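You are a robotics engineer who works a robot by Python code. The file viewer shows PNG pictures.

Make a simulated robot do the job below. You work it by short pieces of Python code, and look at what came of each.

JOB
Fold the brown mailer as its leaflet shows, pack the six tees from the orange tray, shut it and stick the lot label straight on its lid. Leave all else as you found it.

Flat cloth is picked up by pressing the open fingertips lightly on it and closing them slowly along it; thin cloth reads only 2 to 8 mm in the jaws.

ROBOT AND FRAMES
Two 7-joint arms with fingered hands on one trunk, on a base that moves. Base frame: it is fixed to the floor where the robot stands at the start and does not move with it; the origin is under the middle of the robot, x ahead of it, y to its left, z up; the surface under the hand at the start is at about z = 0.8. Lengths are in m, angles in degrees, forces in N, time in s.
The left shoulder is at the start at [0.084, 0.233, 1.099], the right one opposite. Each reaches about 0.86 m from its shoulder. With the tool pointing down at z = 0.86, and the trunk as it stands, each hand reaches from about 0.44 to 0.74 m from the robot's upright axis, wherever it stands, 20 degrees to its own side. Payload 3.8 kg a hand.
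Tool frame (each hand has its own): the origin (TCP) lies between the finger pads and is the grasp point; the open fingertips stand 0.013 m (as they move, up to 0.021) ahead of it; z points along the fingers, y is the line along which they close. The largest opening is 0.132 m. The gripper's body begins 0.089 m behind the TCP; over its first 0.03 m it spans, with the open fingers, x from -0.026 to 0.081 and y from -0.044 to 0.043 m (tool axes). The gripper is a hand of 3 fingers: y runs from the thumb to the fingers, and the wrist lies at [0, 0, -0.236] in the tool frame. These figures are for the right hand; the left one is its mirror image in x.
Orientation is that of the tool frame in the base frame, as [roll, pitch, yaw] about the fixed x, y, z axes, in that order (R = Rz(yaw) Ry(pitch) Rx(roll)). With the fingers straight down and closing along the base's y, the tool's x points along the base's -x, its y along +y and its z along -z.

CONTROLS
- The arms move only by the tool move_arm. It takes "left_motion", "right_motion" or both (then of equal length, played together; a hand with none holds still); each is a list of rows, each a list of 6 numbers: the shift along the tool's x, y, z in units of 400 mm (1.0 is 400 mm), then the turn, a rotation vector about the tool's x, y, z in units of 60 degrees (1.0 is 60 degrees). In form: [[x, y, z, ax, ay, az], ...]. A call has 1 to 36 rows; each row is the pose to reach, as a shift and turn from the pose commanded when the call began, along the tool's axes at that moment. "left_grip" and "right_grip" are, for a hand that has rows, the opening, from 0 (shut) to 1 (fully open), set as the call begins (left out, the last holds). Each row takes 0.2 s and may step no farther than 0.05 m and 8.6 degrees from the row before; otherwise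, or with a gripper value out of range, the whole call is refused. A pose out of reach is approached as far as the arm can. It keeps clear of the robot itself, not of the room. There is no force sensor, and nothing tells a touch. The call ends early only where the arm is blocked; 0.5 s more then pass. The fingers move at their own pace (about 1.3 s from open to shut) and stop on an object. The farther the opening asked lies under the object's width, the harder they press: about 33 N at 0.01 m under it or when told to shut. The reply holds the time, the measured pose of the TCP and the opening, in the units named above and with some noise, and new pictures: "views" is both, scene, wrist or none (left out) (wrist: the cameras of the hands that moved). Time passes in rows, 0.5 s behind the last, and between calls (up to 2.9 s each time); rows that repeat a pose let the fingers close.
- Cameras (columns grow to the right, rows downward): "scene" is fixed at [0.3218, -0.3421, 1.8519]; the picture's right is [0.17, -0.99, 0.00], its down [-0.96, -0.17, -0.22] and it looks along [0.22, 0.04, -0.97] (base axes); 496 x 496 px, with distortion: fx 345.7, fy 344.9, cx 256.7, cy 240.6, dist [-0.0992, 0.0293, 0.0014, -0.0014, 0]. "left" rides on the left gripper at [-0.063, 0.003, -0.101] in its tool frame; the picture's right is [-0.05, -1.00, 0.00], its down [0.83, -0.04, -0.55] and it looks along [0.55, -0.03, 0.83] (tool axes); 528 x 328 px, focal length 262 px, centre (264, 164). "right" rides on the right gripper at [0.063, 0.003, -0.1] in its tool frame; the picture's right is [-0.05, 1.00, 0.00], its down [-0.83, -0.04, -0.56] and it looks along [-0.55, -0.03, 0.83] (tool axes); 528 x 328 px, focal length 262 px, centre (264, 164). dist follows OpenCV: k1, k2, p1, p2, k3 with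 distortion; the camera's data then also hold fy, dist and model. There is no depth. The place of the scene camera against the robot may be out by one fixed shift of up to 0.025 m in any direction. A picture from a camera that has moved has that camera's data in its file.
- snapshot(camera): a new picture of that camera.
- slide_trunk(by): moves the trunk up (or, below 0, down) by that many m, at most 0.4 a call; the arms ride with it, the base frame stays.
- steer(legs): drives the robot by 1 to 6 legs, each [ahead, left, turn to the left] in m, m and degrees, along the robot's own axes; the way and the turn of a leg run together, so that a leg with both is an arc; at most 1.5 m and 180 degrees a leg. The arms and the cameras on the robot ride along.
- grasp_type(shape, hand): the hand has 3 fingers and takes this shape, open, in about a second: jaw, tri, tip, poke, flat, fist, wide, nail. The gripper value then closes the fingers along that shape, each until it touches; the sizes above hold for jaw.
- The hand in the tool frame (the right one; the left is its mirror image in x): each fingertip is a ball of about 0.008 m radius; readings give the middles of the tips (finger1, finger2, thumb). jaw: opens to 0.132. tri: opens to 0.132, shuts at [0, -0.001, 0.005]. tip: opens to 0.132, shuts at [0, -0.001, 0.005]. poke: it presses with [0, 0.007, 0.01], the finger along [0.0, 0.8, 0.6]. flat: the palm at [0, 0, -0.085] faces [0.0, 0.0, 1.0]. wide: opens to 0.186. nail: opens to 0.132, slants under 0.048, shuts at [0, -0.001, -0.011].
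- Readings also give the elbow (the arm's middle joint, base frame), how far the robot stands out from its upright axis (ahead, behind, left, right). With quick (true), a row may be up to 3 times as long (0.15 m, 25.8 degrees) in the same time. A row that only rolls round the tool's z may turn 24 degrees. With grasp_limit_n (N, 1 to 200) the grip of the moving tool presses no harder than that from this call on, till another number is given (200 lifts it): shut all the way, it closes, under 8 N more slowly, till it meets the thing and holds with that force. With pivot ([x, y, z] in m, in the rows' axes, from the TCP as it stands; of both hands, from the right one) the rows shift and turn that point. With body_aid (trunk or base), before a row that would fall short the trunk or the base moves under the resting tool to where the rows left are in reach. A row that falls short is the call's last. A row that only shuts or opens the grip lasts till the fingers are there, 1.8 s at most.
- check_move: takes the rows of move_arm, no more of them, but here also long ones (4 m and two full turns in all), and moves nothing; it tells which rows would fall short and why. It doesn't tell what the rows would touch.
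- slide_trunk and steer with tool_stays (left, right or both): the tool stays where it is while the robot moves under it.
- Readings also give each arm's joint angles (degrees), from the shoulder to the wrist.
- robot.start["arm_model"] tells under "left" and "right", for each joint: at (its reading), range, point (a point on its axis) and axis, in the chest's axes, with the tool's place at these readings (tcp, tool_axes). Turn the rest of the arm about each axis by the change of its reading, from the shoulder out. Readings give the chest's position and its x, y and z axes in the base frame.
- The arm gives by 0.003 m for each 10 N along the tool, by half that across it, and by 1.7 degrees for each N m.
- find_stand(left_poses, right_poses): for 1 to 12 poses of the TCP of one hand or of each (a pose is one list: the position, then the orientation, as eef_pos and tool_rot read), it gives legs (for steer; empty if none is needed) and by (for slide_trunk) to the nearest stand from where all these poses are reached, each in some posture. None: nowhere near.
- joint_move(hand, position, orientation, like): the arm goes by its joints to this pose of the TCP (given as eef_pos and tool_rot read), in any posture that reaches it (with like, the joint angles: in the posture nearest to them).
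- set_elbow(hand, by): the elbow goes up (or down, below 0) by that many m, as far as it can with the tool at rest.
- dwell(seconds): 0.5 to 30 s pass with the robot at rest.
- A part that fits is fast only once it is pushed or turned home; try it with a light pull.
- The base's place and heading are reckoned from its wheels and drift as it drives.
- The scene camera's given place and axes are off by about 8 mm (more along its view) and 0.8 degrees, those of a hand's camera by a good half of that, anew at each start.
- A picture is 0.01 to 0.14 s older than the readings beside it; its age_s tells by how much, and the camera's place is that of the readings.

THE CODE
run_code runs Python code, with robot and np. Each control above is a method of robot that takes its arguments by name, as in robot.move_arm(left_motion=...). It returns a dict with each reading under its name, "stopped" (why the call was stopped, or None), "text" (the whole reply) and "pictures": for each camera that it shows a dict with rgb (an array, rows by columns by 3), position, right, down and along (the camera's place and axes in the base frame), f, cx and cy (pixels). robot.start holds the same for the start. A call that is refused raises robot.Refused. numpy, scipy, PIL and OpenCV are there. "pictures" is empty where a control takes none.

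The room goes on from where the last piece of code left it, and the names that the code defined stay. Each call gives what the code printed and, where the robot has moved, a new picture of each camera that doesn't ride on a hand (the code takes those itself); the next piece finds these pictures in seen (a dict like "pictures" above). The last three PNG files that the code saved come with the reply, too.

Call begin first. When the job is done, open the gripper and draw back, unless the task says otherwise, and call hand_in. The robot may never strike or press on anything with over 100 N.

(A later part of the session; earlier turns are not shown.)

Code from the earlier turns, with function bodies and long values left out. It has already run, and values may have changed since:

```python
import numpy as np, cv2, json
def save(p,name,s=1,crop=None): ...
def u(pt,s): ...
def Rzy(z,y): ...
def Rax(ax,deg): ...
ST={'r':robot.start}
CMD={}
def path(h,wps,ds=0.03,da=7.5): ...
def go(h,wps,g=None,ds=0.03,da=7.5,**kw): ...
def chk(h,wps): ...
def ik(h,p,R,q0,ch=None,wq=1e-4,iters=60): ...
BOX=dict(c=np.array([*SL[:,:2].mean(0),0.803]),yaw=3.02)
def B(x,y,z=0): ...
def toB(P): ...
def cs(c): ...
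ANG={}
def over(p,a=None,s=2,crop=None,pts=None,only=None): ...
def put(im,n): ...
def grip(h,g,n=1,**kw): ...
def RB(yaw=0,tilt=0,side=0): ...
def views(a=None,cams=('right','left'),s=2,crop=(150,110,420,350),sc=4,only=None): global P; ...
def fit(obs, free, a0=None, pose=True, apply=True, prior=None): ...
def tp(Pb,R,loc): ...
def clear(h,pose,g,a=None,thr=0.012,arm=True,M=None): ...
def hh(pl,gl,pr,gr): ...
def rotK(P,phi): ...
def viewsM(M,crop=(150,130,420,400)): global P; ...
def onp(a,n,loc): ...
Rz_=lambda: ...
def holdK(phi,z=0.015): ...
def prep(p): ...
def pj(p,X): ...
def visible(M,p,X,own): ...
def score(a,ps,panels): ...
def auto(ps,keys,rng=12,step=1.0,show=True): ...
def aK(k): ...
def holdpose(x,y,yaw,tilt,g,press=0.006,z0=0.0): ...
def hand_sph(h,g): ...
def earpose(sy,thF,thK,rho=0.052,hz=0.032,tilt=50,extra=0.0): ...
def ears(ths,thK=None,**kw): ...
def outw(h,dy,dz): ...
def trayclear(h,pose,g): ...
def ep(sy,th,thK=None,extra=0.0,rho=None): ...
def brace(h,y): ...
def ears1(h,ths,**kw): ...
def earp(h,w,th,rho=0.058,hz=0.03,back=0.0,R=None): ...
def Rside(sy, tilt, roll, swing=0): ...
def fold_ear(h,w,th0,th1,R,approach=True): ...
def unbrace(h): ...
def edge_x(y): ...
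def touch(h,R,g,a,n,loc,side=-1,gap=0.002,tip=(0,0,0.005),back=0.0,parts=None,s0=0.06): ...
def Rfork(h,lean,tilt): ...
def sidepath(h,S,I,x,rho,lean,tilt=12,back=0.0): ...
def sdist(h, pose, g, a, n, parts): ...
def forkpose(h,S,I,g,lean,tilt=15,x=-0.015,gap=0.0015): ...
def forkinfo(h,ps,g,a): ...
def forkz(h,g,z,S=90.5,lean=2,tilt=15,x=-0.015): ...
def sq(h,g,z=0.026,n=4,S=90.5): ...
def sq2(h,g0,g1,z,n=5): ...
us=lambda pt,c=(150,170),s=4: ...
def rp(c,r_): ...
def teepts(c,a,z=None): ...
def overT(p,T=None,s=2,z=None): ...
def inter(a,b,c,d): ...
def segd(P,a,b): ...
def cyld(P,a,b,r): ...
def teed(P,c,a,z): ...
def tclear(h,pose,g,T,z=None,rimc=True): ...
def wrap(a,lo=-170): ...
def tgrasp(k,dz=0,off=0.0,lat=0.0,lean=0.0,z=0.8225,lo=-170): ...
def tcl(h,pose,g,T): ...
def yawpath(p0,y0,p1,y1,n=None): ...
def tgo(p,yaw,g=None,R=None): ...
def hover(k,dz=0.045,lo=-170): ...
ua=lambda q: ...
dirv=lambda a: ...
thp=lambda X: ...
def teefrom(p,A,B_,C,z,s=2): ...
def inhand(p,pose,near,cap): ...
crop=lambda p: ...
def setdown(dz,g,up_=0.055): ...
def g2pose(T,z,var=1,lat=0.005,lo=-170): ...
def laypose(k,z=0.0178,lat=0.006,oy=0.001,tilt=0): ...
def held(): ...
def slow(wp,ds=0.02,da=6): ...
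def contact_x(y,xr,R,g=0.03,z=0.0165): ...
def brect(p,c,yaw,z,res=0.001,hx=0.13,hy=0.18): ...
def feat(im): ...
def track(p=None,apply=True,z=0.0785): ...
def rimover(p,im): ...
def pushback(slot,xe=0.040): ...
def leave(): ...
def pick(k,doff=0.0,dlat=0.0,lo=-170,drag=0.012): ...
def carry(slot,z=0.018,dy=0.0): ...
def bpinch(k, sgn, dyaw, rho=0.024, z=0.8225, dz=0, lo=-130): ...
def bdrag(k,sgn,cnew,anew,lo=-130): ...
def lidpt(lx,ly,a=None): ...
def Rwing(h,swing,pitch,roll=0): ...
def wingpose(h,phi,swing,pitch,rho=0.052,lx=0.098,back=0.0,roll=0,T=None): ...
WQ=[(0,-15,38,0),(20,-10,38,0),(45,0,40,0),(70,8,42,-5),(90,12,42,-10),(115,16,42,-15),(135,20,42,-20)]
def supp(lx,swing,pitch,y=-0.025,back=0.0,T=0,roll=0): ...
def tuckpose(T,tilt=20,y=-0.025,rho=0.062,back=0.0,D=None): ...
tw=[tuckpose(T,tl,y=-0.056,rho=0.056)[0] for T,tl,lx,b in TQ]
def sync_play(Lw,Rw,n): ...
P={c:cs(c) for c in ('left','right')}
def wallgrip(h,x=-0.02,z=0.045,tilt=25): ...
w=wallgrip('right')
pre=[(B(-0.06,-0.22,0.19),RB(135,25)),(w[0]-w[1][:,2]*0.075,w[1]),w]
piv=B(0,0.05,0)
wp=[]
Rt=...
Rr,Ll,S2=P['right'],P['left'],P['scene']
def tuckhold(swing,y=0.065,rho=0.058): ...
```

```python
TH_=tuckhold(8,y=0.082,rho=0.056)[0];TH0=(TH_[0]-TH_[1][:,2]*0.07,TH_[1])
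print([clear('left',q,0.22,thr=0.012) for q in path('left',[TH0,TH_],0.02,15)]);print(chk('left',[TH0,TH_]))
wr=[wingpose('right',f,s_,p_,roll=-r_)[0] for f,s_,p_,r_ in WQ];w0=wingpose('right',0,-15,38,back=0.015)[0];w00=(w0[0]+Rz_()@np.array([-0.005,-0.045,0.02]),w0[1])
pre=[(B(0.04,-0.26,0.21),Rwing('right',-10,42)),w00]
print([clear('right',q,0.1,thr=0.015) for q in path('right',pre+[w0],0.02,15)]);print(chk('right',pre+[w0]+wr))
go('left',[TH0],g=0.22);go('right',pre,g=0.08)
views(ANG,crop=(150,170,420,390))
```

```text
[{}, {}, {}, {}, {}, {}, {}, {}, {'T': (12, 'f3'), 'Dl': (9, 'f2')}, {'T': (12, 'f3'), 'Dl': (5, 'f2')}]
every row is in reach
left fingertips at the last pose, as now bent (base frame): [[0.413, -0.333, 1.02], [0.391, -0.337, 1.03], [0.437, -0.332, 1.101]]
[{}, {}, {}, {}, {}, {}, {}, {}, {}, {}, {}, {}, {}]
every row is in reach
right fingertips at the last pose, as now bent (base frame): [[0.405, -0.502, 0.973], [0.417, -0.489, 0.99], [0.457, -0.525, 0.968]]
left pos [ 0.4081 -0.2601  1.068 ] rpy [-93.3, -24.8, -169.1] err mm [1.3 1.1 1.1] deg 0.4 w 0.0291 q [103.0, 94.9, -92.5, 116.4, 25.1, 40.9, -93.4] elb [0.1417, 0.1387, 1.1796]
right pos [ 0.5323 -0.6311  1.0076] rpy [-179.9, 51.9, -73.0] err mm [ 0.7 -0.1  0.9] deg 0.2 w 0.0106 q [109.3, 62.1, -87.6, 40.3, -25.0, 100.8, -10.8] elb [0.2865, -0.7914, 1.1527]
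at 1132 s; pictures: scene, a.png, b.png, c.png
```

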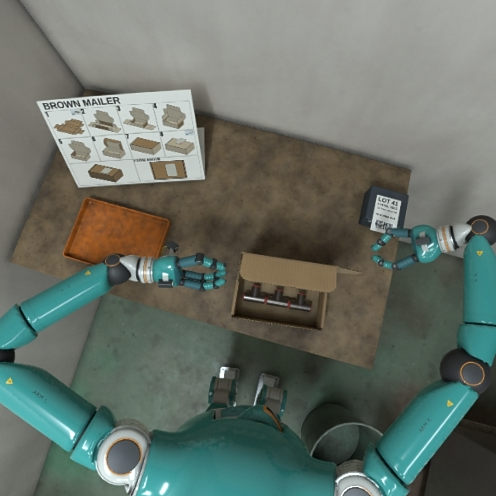

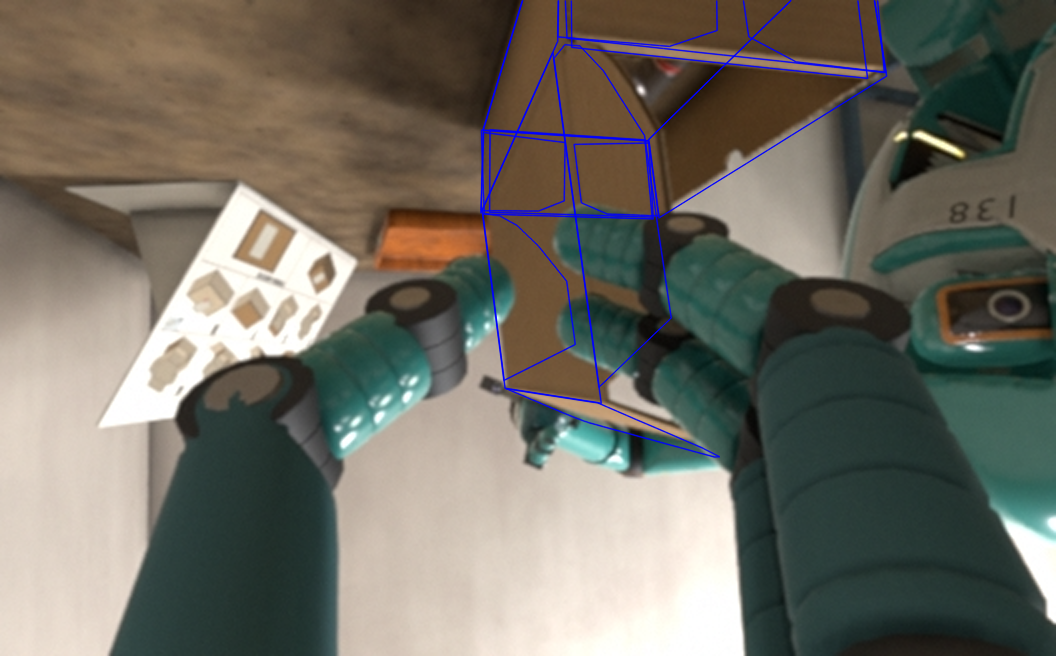

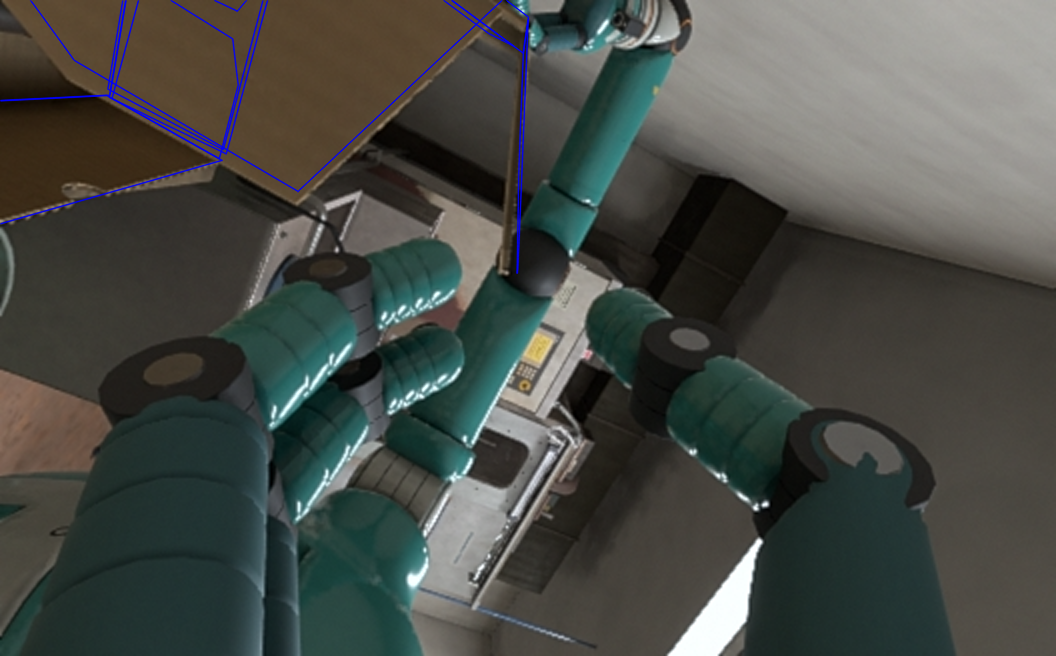

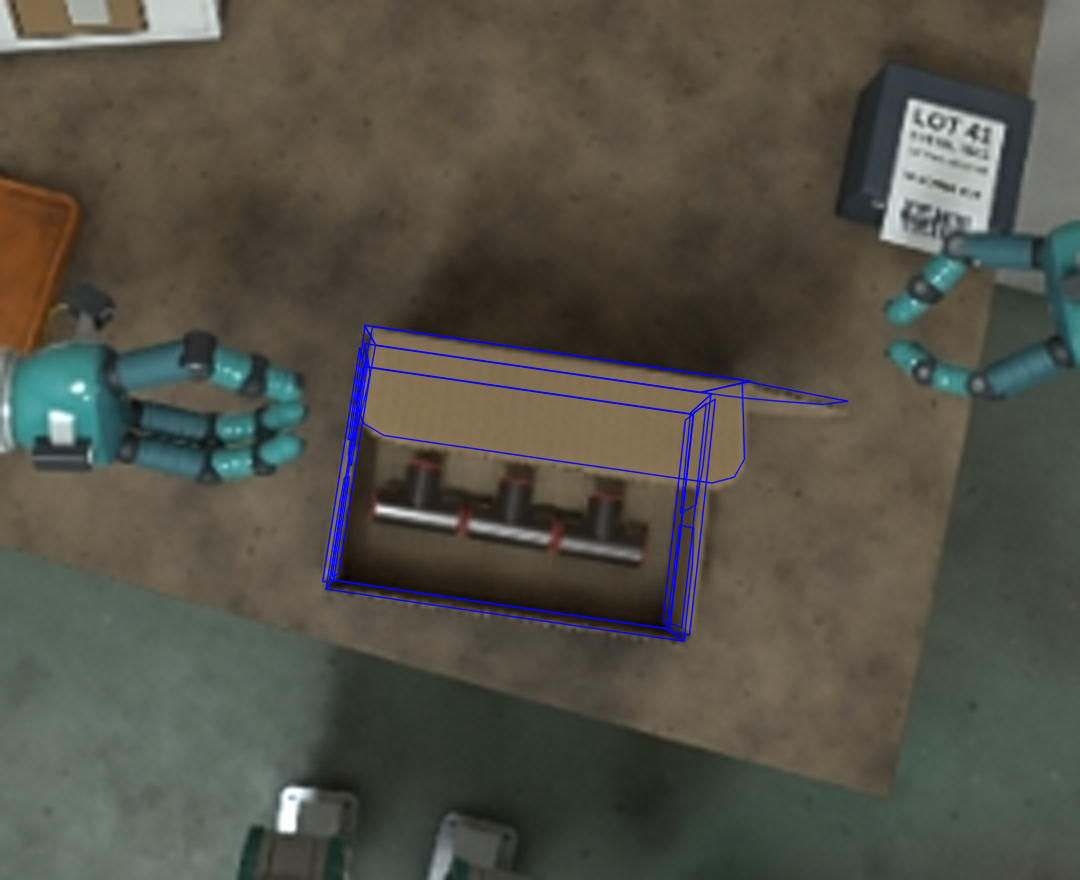

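```python
go('left',[TH_],ds=0.012)
grip('left',0.0,4,grasp_limit_n=25)
go('right',[w0],ds=0.015,quiet=True)
go('right',wr[:5],ds=0.007)
track(apply=False)
views(dict(ANG,Dr=90),crop=(150,170,420,390))
```

```text
left pos [ 0.4186 -0.3288  1.0626] rpy [-93.4, -25.0, -169.0] err mm [ 0.5  1.4 -0.1] deg 0.4 w 0.0291 q [101.8, 85.2, -87.5, 117.7, 29.0, 29.4, -96.2] elb [0.1902, 0.1159, 1.1632]
left g 0.0 w 0.0001 [[-0.0115, 0.0069, 0.0049], [0.0121, 0.0072, 0.0052], [0.0007, -0.0071, 0.0032]]
right pos [ 0.4313 -0.5576  0.9774] rpy [168.9, 47.0, -114.8] err mm [ 0.6 -1.2  0. ] deg 0.1 w 0.0101 q [115.1, 92.9, -95.6, 110.9, -35.8, 44.9, 38.0] elb [0.1583, -0.8959, 1.2009]
box [ 0.3989 -0.4158  0.803 ] 1.47 corr 0.758
at 1141 s; pictures: scene, a.png, b.png, c.png
```

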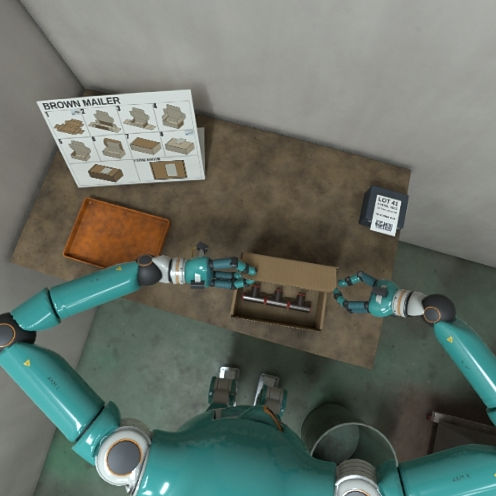

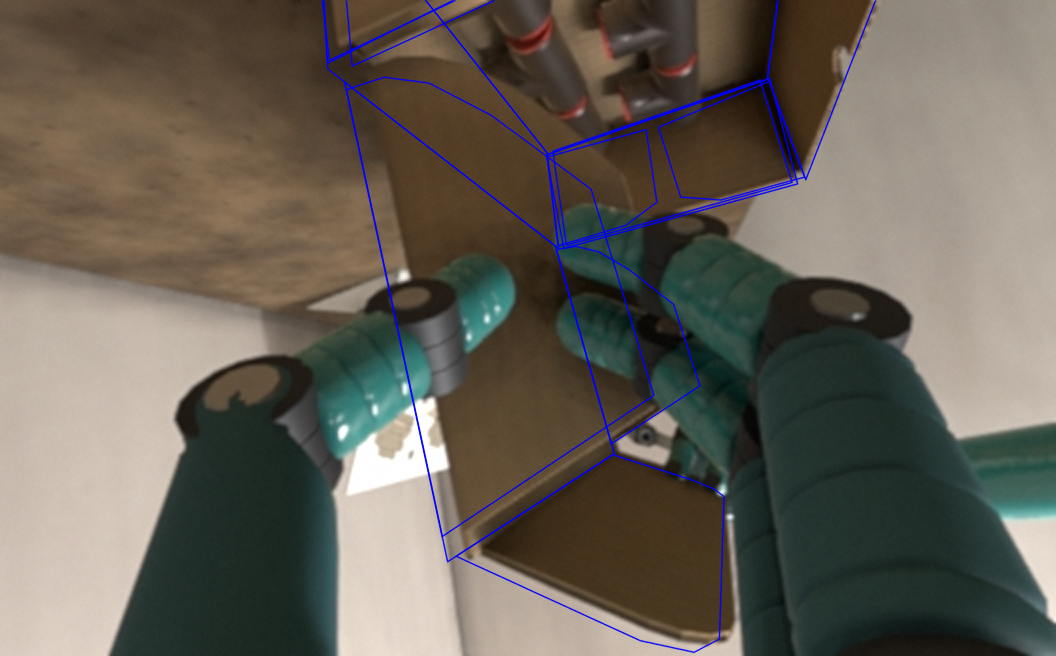

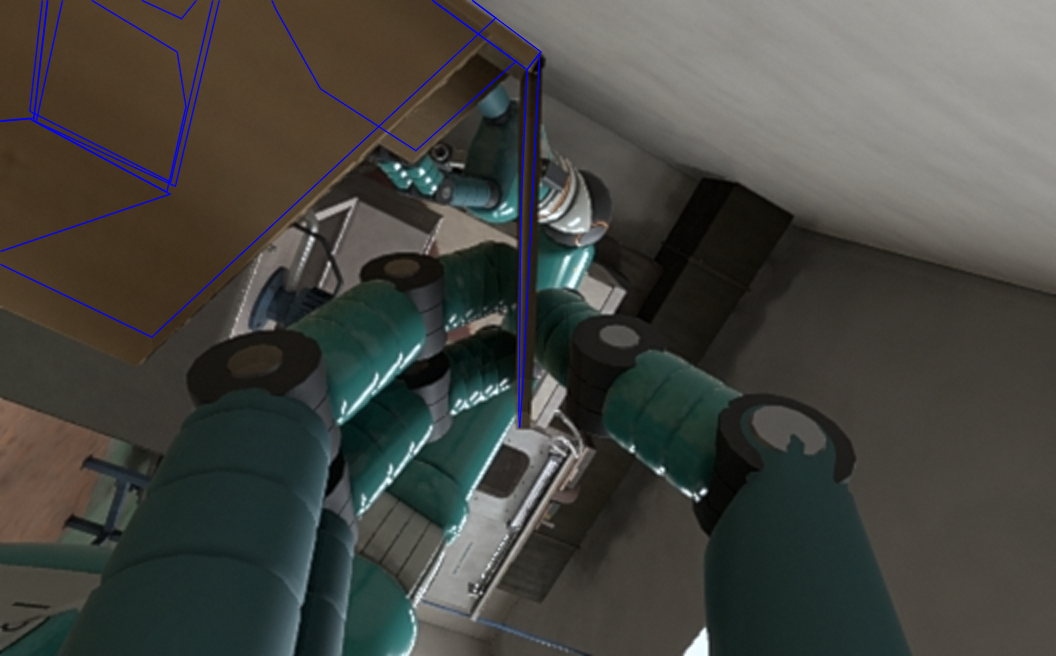

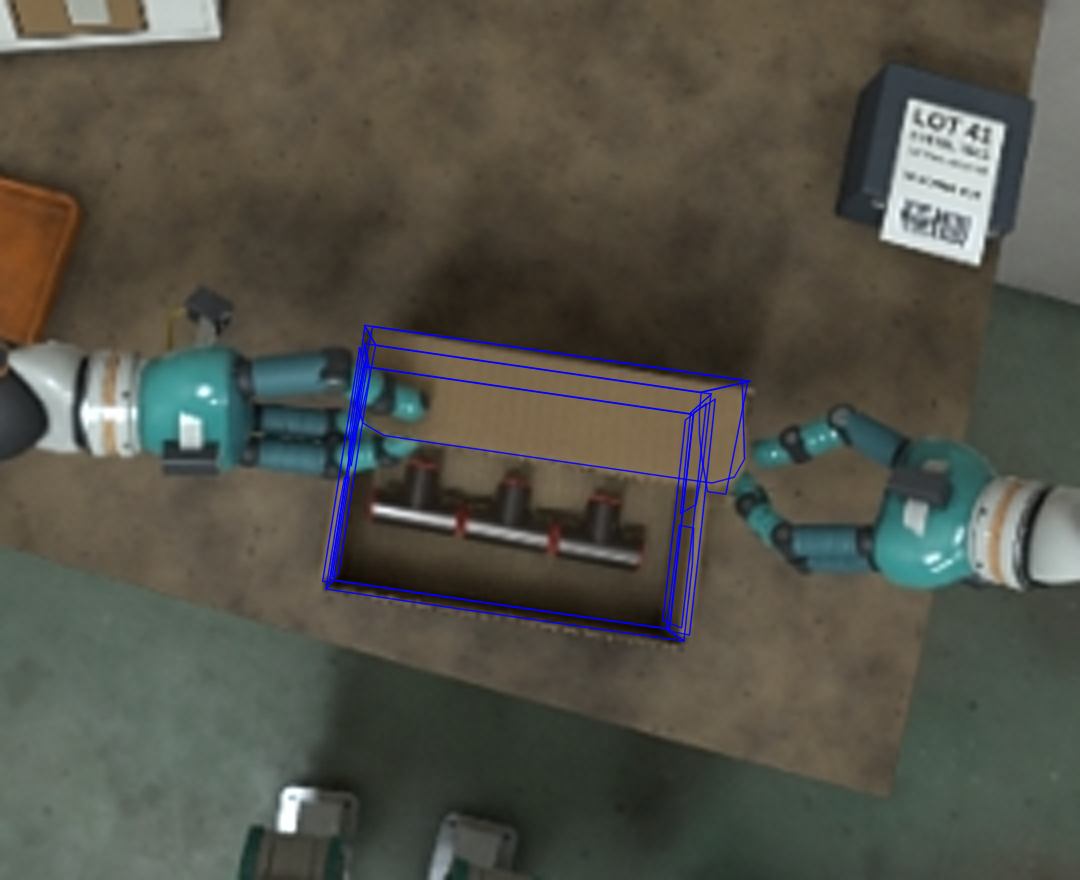

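```python
Rr,Ll,S2=P['right'],P['left'],P['scene']
ANG.update(Dr=88,K=89,D=6)
fit([(Rr,u((470,556),2),'D',3),(Rr,u((385,165),2),'D',(3,0)),(Rr,u((625,177),2),'Dr',4),(Rr,u((430,57),2),'Dr',2),(Ll,u((140,362),2),'Dl',5),(Ll,u((541,56),2),'D',2),
(S2,us((400,604)),'F',(2,3)),(S2,us((650,641)),'F',(2,3)),(S2,us((550,357)),'D',(2,3)),(Rr,u((803,176),2),'F',2),(Rr,u((549,156),2),'base',2)],['K','D','Dr'])
put(over(Rr,ANG,2),'a.png')
```

```text
{'K': np.float64(88.0), 'D': np.float64(6.9), 'Dr': np.float64(80.4)} box [ 0.3973 -0.4146  0.803 ] 0.49 res [ 1.4  1.5 -1.1 -6.3 -2.5  8.7  5.7  1.5 -3.9 -1.1  1.7  0.4 -1.1 -0.4  0.8  3.1 -0.3 -0.9]
at 1141 s; pictures: a.png
```

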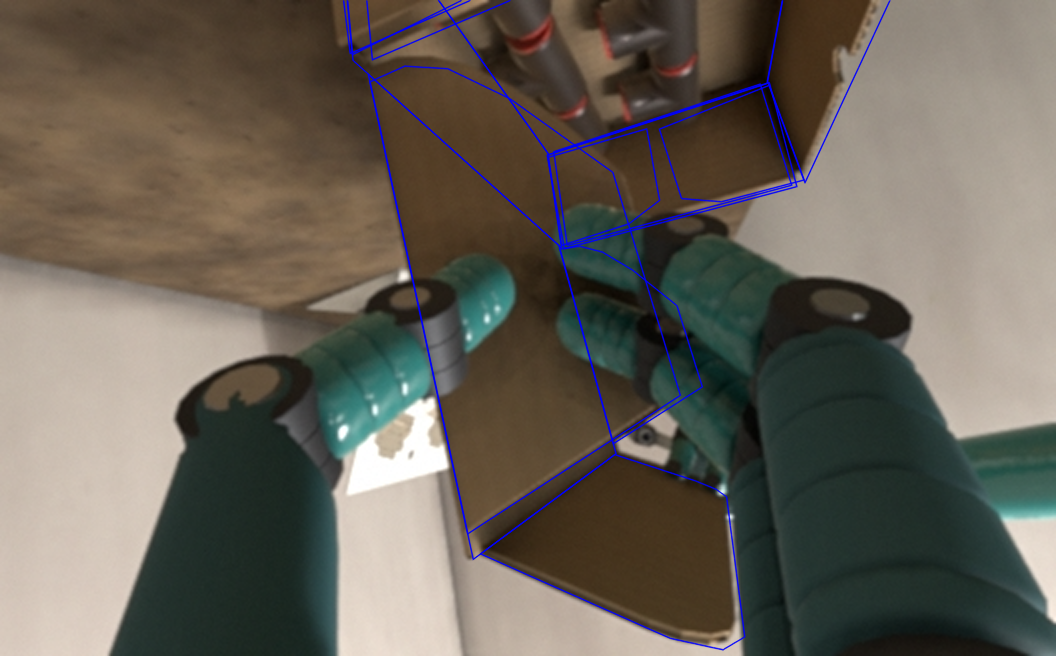

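```python
WQ2=[(70,8,42,-5),(90,12,42,-10),(115,16,42,-15),(132,20,42,-20)]
wr=[wingpose('right',f,s_,p_,roll=-r_)[0] for f,s_,p_,r_ in WQ2]
go('right',wr[1:],ds=0.007)
put(over(cs('right'),dict(ANG,Dr=132),2),'c.png')
go('right',[wr[2],wr[1],wr[0],(wr[0][0]+Rz_()@np.array([-0.03,-0.04,0.02]),wr[0][1])],ds=0.01,quiet=True)
ANG.update(Dr=88)
v1=(B(-0.05,-0.21,0.24),RB(140,15));v2=(B(-0.085,-0.117,0.20),RB(180,-50))
print([clear('right',q,0.6,thr=0.02) for q in path('right',[v1,v2],0.04,15)],hh(CMD['left'],0.03,v2,0.6),chk('right',[v1,v2]))
```

```text
right pos [ 0.4225 -0.5132  0.9789] rpy [159.3, 44.2, -138.0] err mm [-0.6 -0.5  0.7] deg 0.1 w 0.0106 q [122.8, 91.4, -102.1, 121.9, -52.4, 30.2, 74.5] elb [0.1678, -0.8895, 1.211]
[{}, {}, {}, {}, {}, {}, {}, {}, {}, {}, {}] (167, 'f3', 't2') right hand would fall short: row 6, 7 (row 6: joint 4 at its end (1 is at the shoulder); short by 0.017 m and 13.0 degrees; the last pose is in reach with the trunk moved by -0.15 m; with body_aid the robot looks for a place from which the rows are in reach)
right fingertips at the last pose, as now bent (base frame): [[0.325, -0.546, 1.009], [0.31, -0.546, 0.991], [0.317, -0.519, 1.001]]
at 1147 s; pictures: scene, c.png
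```

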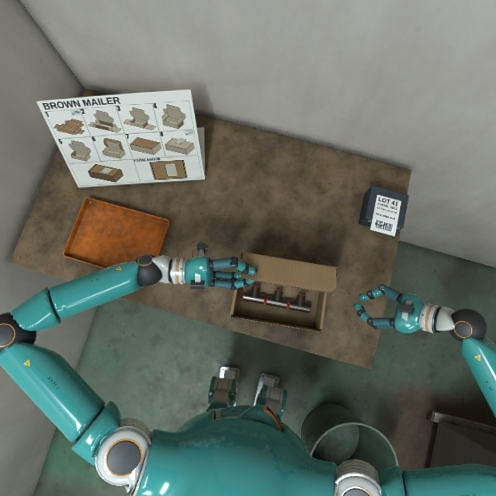

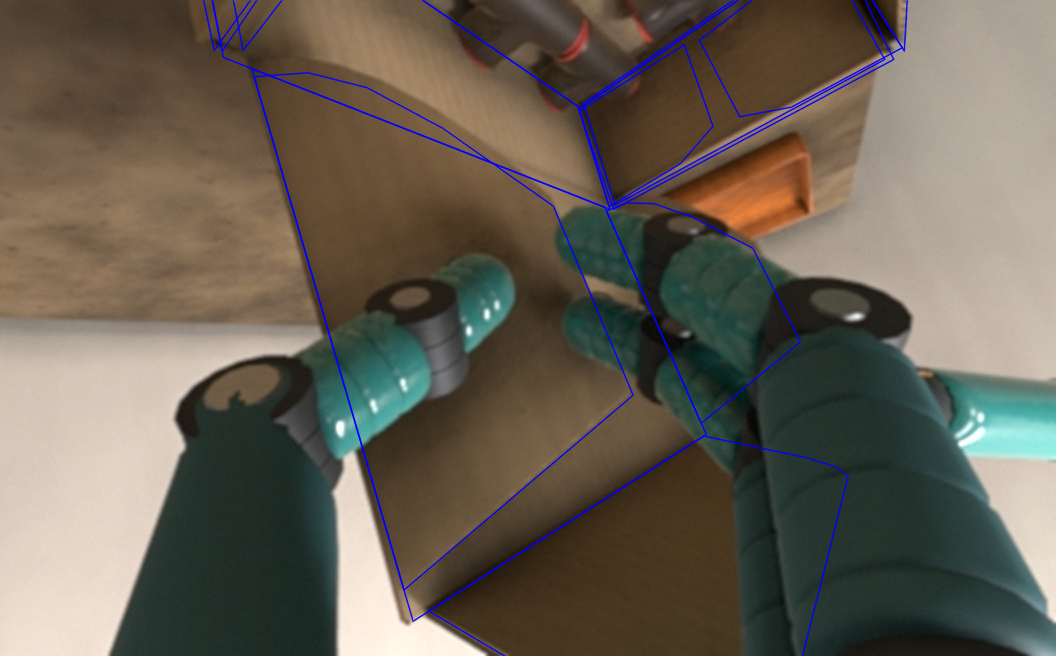

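```python
v1=(B(-0.04,-0.21,0.25),RB(140,10));v2=(B(-0.045,-0.117,0.265),RB(180,-36))
print([clear('right',q,0.6,thr=0.02) for q in path('right',[v1,v2],0.04,15)],hh(CMD['left'],0.03,v2,0.6),chk('right',[v1,v2]))
go('right',[v1,v2],g=0.6)
P['right']=cs('right');put(over(P['right'],ANG,2),'a.png');save(P['right'],'b.png',5,(190,0,370,200))
```

```text
[{}, {}, {}, {}, {}, {}, {}, {}, {}, {}] (139, 'f3', 't3') every row is in reach
right fingertips at the last pose, as now bent (base frame): [[0.366, -0.546, 1.071], [0.347, -0.546, 1.057], [0.356, -0.519, 1.065]]
right pos [ 0.353  -0.5318  1.0681] rpy [-179.8, -36.0, 0.6] err mm [-0.3  0.2  0.1] deg 0.3 w 0.0776 q [138.6, 78.8, -78.8, 142.8, -91.2, 86.0, 5.2] elb [0.2024, -0.8304, 1.2742]
at 1151 s; pictures: scene, a.png, b.png
```

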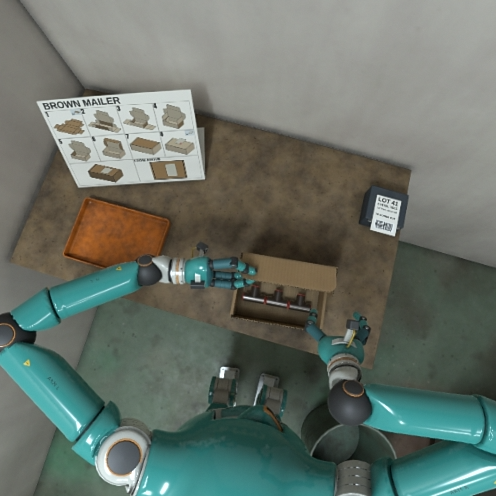

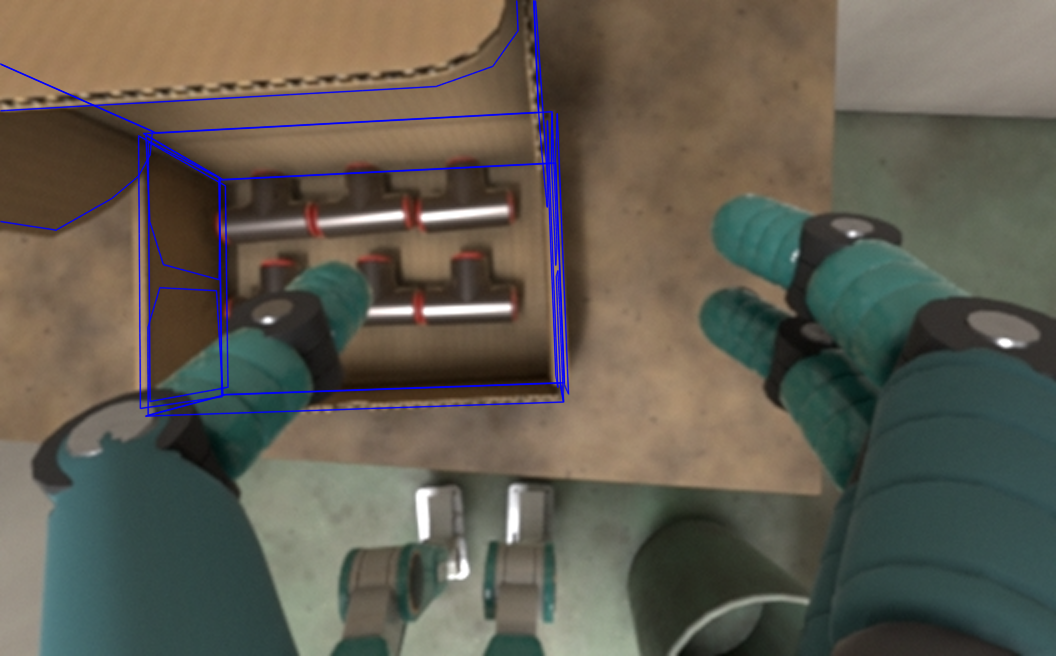

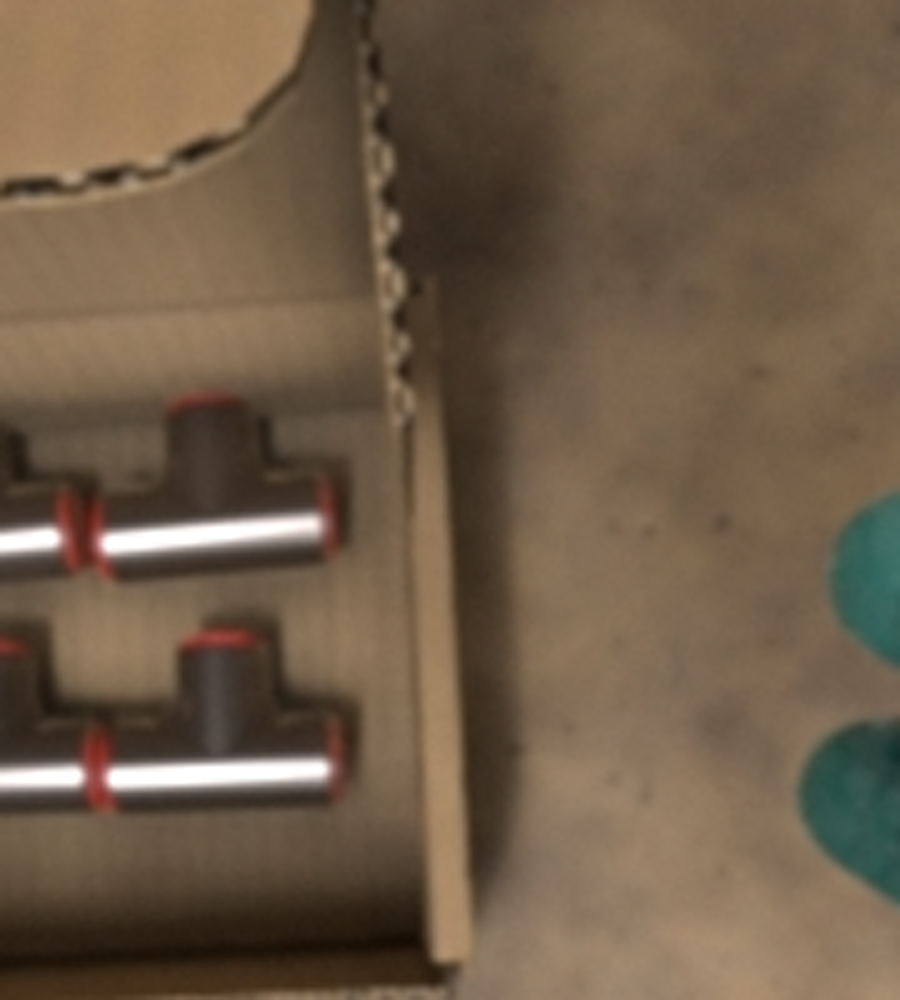

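```python
ANG.update(Dr=89.5)
grip('left',0.22,4)
go('left',[TH0],ds=0.012,quiet=True)
go('right',[(B(-0.02,-0.25,0.22),RB(120,20))],quiet=True)
go('left',[(B(0.0,0.22,0.27),RB(90,-50))],g=1.0)
track(apply=False)
def lidang(al,T=None,K=None):
    K=K if K is not None else float(np.interp(al,[95,105],[ANG['K'],90]));a=dict(ANG,K=K,D=al-K)
    if T is not None:a['T']=T
    return a
def thumbpose(al,g,lean,lx=0.138,y=0.02,T=None,back=0.0,tilt=-8):
    a=lidang(al,T);R=RB(90,tilt,lean);th=(0,-0.009-0.066*g,0.004)
    return touch('left',R,g,a,'D',(lx,y),gap=0.0015,tip=th,back=back,parts=('t3',),s0=0.02),a
for al,ln in ((95,0),(105,0),(120,0),(135,0),(148,0)):
    ps,a=thumbpose(al,1.0,ln);q,e=ik('left',*ps,ST['r']['left_joint angles']);print(al,np.round(toB(ps[0]),3),clear('left',ps,1.0,a,thr=0.015),np.round(q),round(e,4))
views(ANG,crop=(150,170,420,390))
```

```text
left g 0.22 w 0.0293 [[-0.0123, 0.0231, 0.0049], [0.012, 0.0216, 0.0046], [0.0, -0.0231, 0.004]]
left pos [ 0.3963 -0.1935  1.0721] rpy [179.7, -50.3, -88.9] err mm [ 0.9  1.1 -0.9] deg 0.5 w 0.1314 q [134.6, 96.3, -106.2, 106.5, -24.5, 61.6, 20.4] elb [0.1282, 0.1281, 1.2341]
box [ 0.399  -0.4156  0.803 ] 1.44 corr 0.847
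95 [0.007 0.021 0.221] {'D': (0, 't2'), 'T': (0, 't2')} [ 150.   45. -110.   95.  -47.   66.   65.] 0.0
105 [-0.02   0.021  0.218] {'D': (2, 't3'), 'T': (3, 't2')} [ 151.   46. -109.  101.  -48.   64.   69.] 0.0
120 [-0.054  0.021  0.207] {'D': (2, 't3'), 'T': (9, 't2')} [ 153.   48. -109.  109.  -50.   60.   75.] 0.0001
135 [-0.084  0.021  0.187] {'D': (2, 't3'), 'T': (12, 't3')} [ 153.   48. -109.  116.  -53.   55.   81.] 0.0002
148 [-0.105  0.021  0.164] {'D': (2, 't3'), 'T': (14, 't3')} [ 153.   46. -110.  121.  -57.   51.   87.] 0.0
at 1159 s; pictures: scene, a.png, b.png, c.png
```

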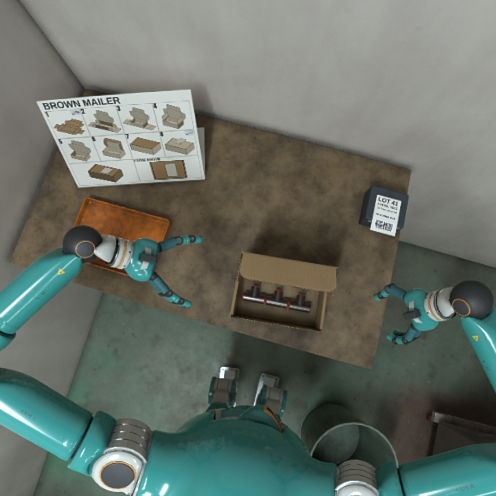

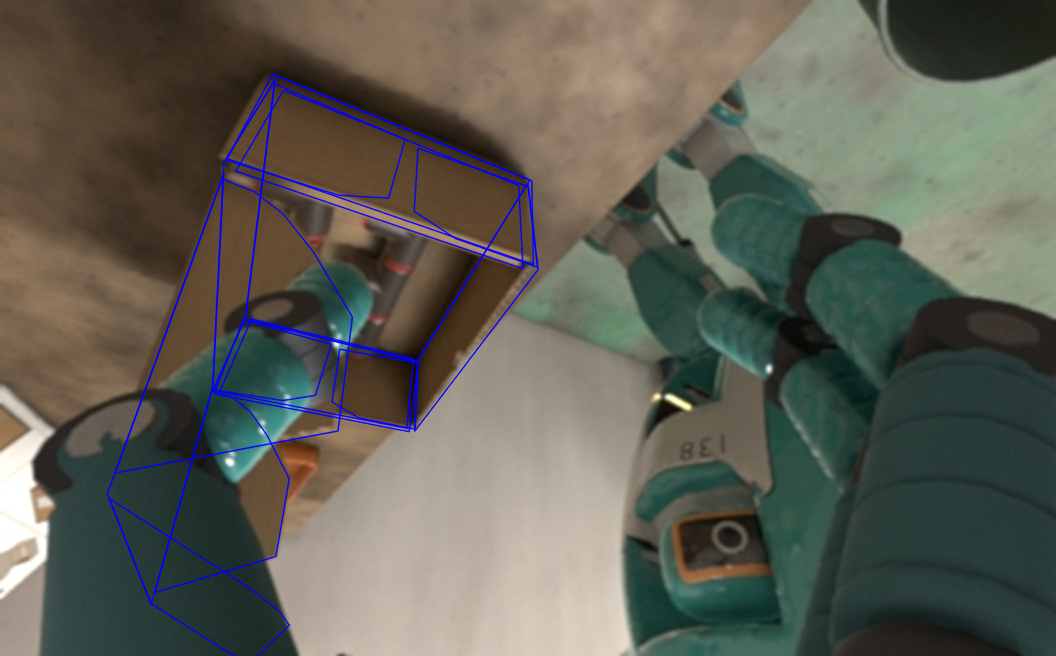

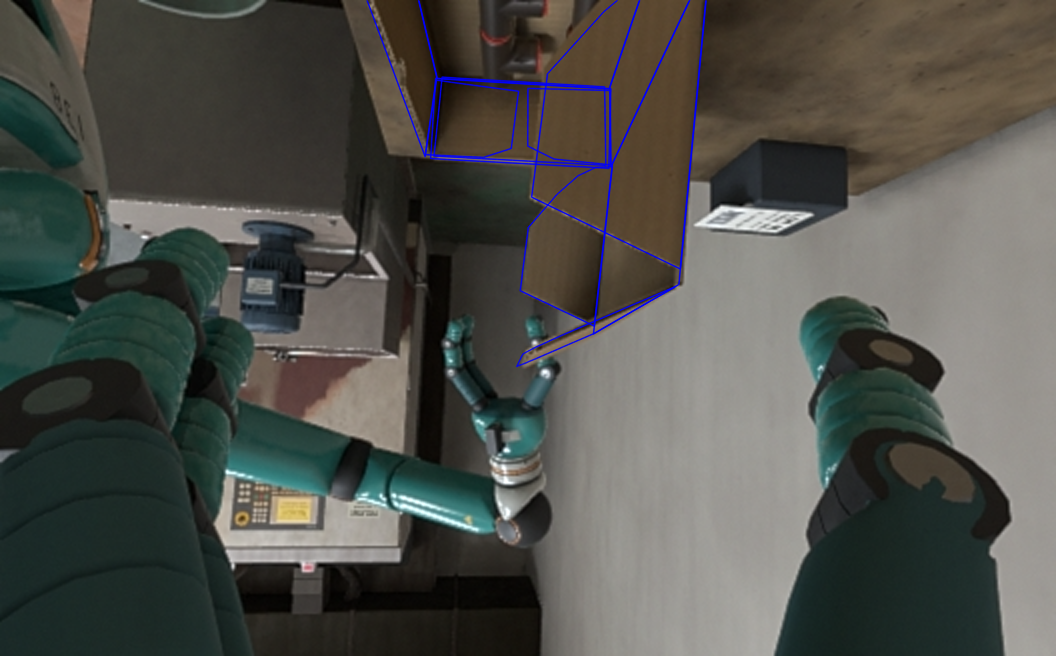

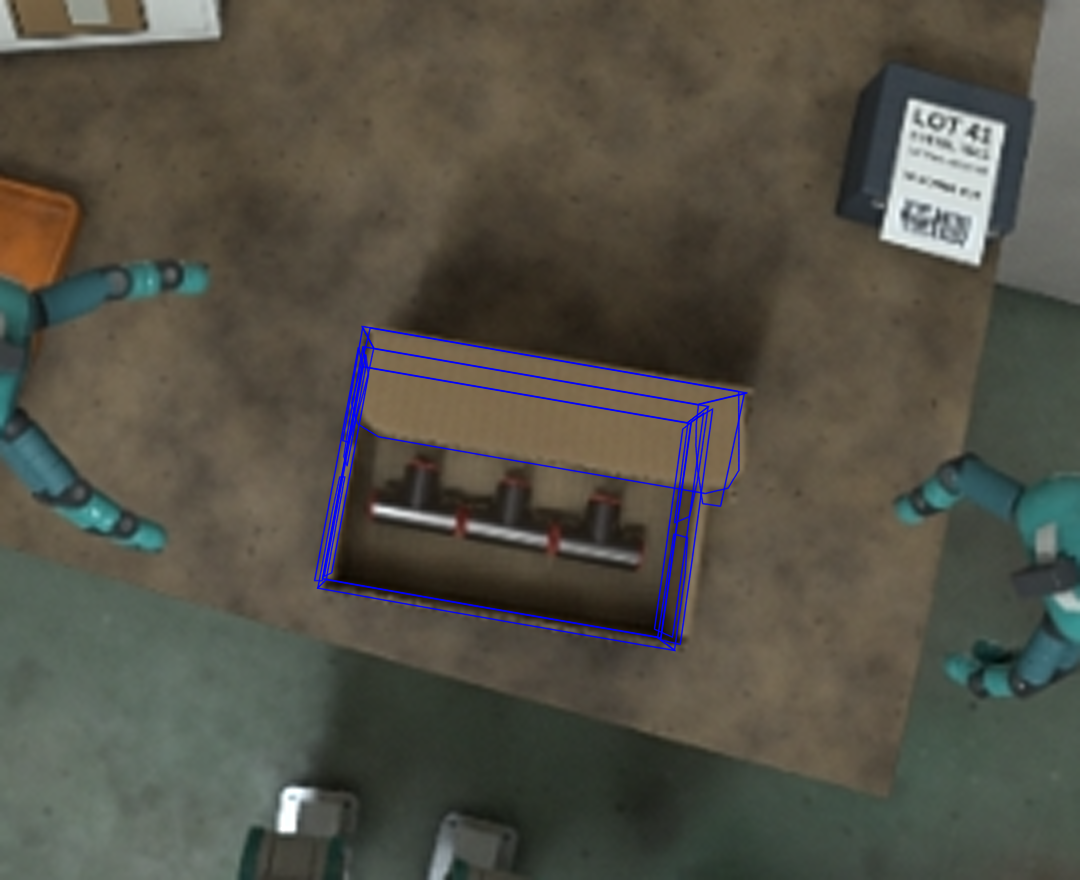

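```python
BOX['c']=np.array([0.3987,-0.4155,0.803]);BOX['yaw']=1.25;ANG.update(K=87.5,D=7)
p0=thumbpose(94.5,1.0,0,y=0.01,back=0.012)[0];pre=[(p0[0]+Rz_()@np.array([0,0.14,0.04]),RB(90,-20)),(p0[0]+[0,0,0.03],p0[1]),p0]
print([clear('left',q,1.0,thr=0.012) for q in path('left',pre,0.03,15)])
go('left',pre,ds=0.025,quiet=True)
wp=[thumbpose(al,1.0,0,y=0.01)[0] for al in (95,105,115,122,130)]
go('left',wp,ds=0.007)
a=lidang(130)
go('right',[(B(-0.06,-0.20,0.20),RB(130,10)),(B(-0.02,-0.15,0.19),RB(170,-15))],quiet=True)
print(clear('right',CMD['right'],0.6,a,thr=0.02),hh(CMD['left'],1.0,CMD['right'],0.6))
views(a,crop=(150,170,420,390))
```

```text
[{}, {}, {}, {}, {}, {}, {}, {}, {'D': (12, 't2'), 'T': (12, 't2')}]
left pos [ 0.3257 -0.405   0.9981] rpy [-179.9, -8.4, -88.5] err mm [2.1 1.6 0.8] deg 0.5 w 0.1314 q [155.6, 45.5, -111.4, 111.9, -49.0, 55.4, 78.6] elb [0.2442, -0.1082, 1.3471]
{'D': (-7, 't3'), 'T': (-2, 't3'), 'Dr': (7, 't3')} (72, 'aux', 'palm')
at 1169 s; pictures: scene, a.png, b.png, c.png
```

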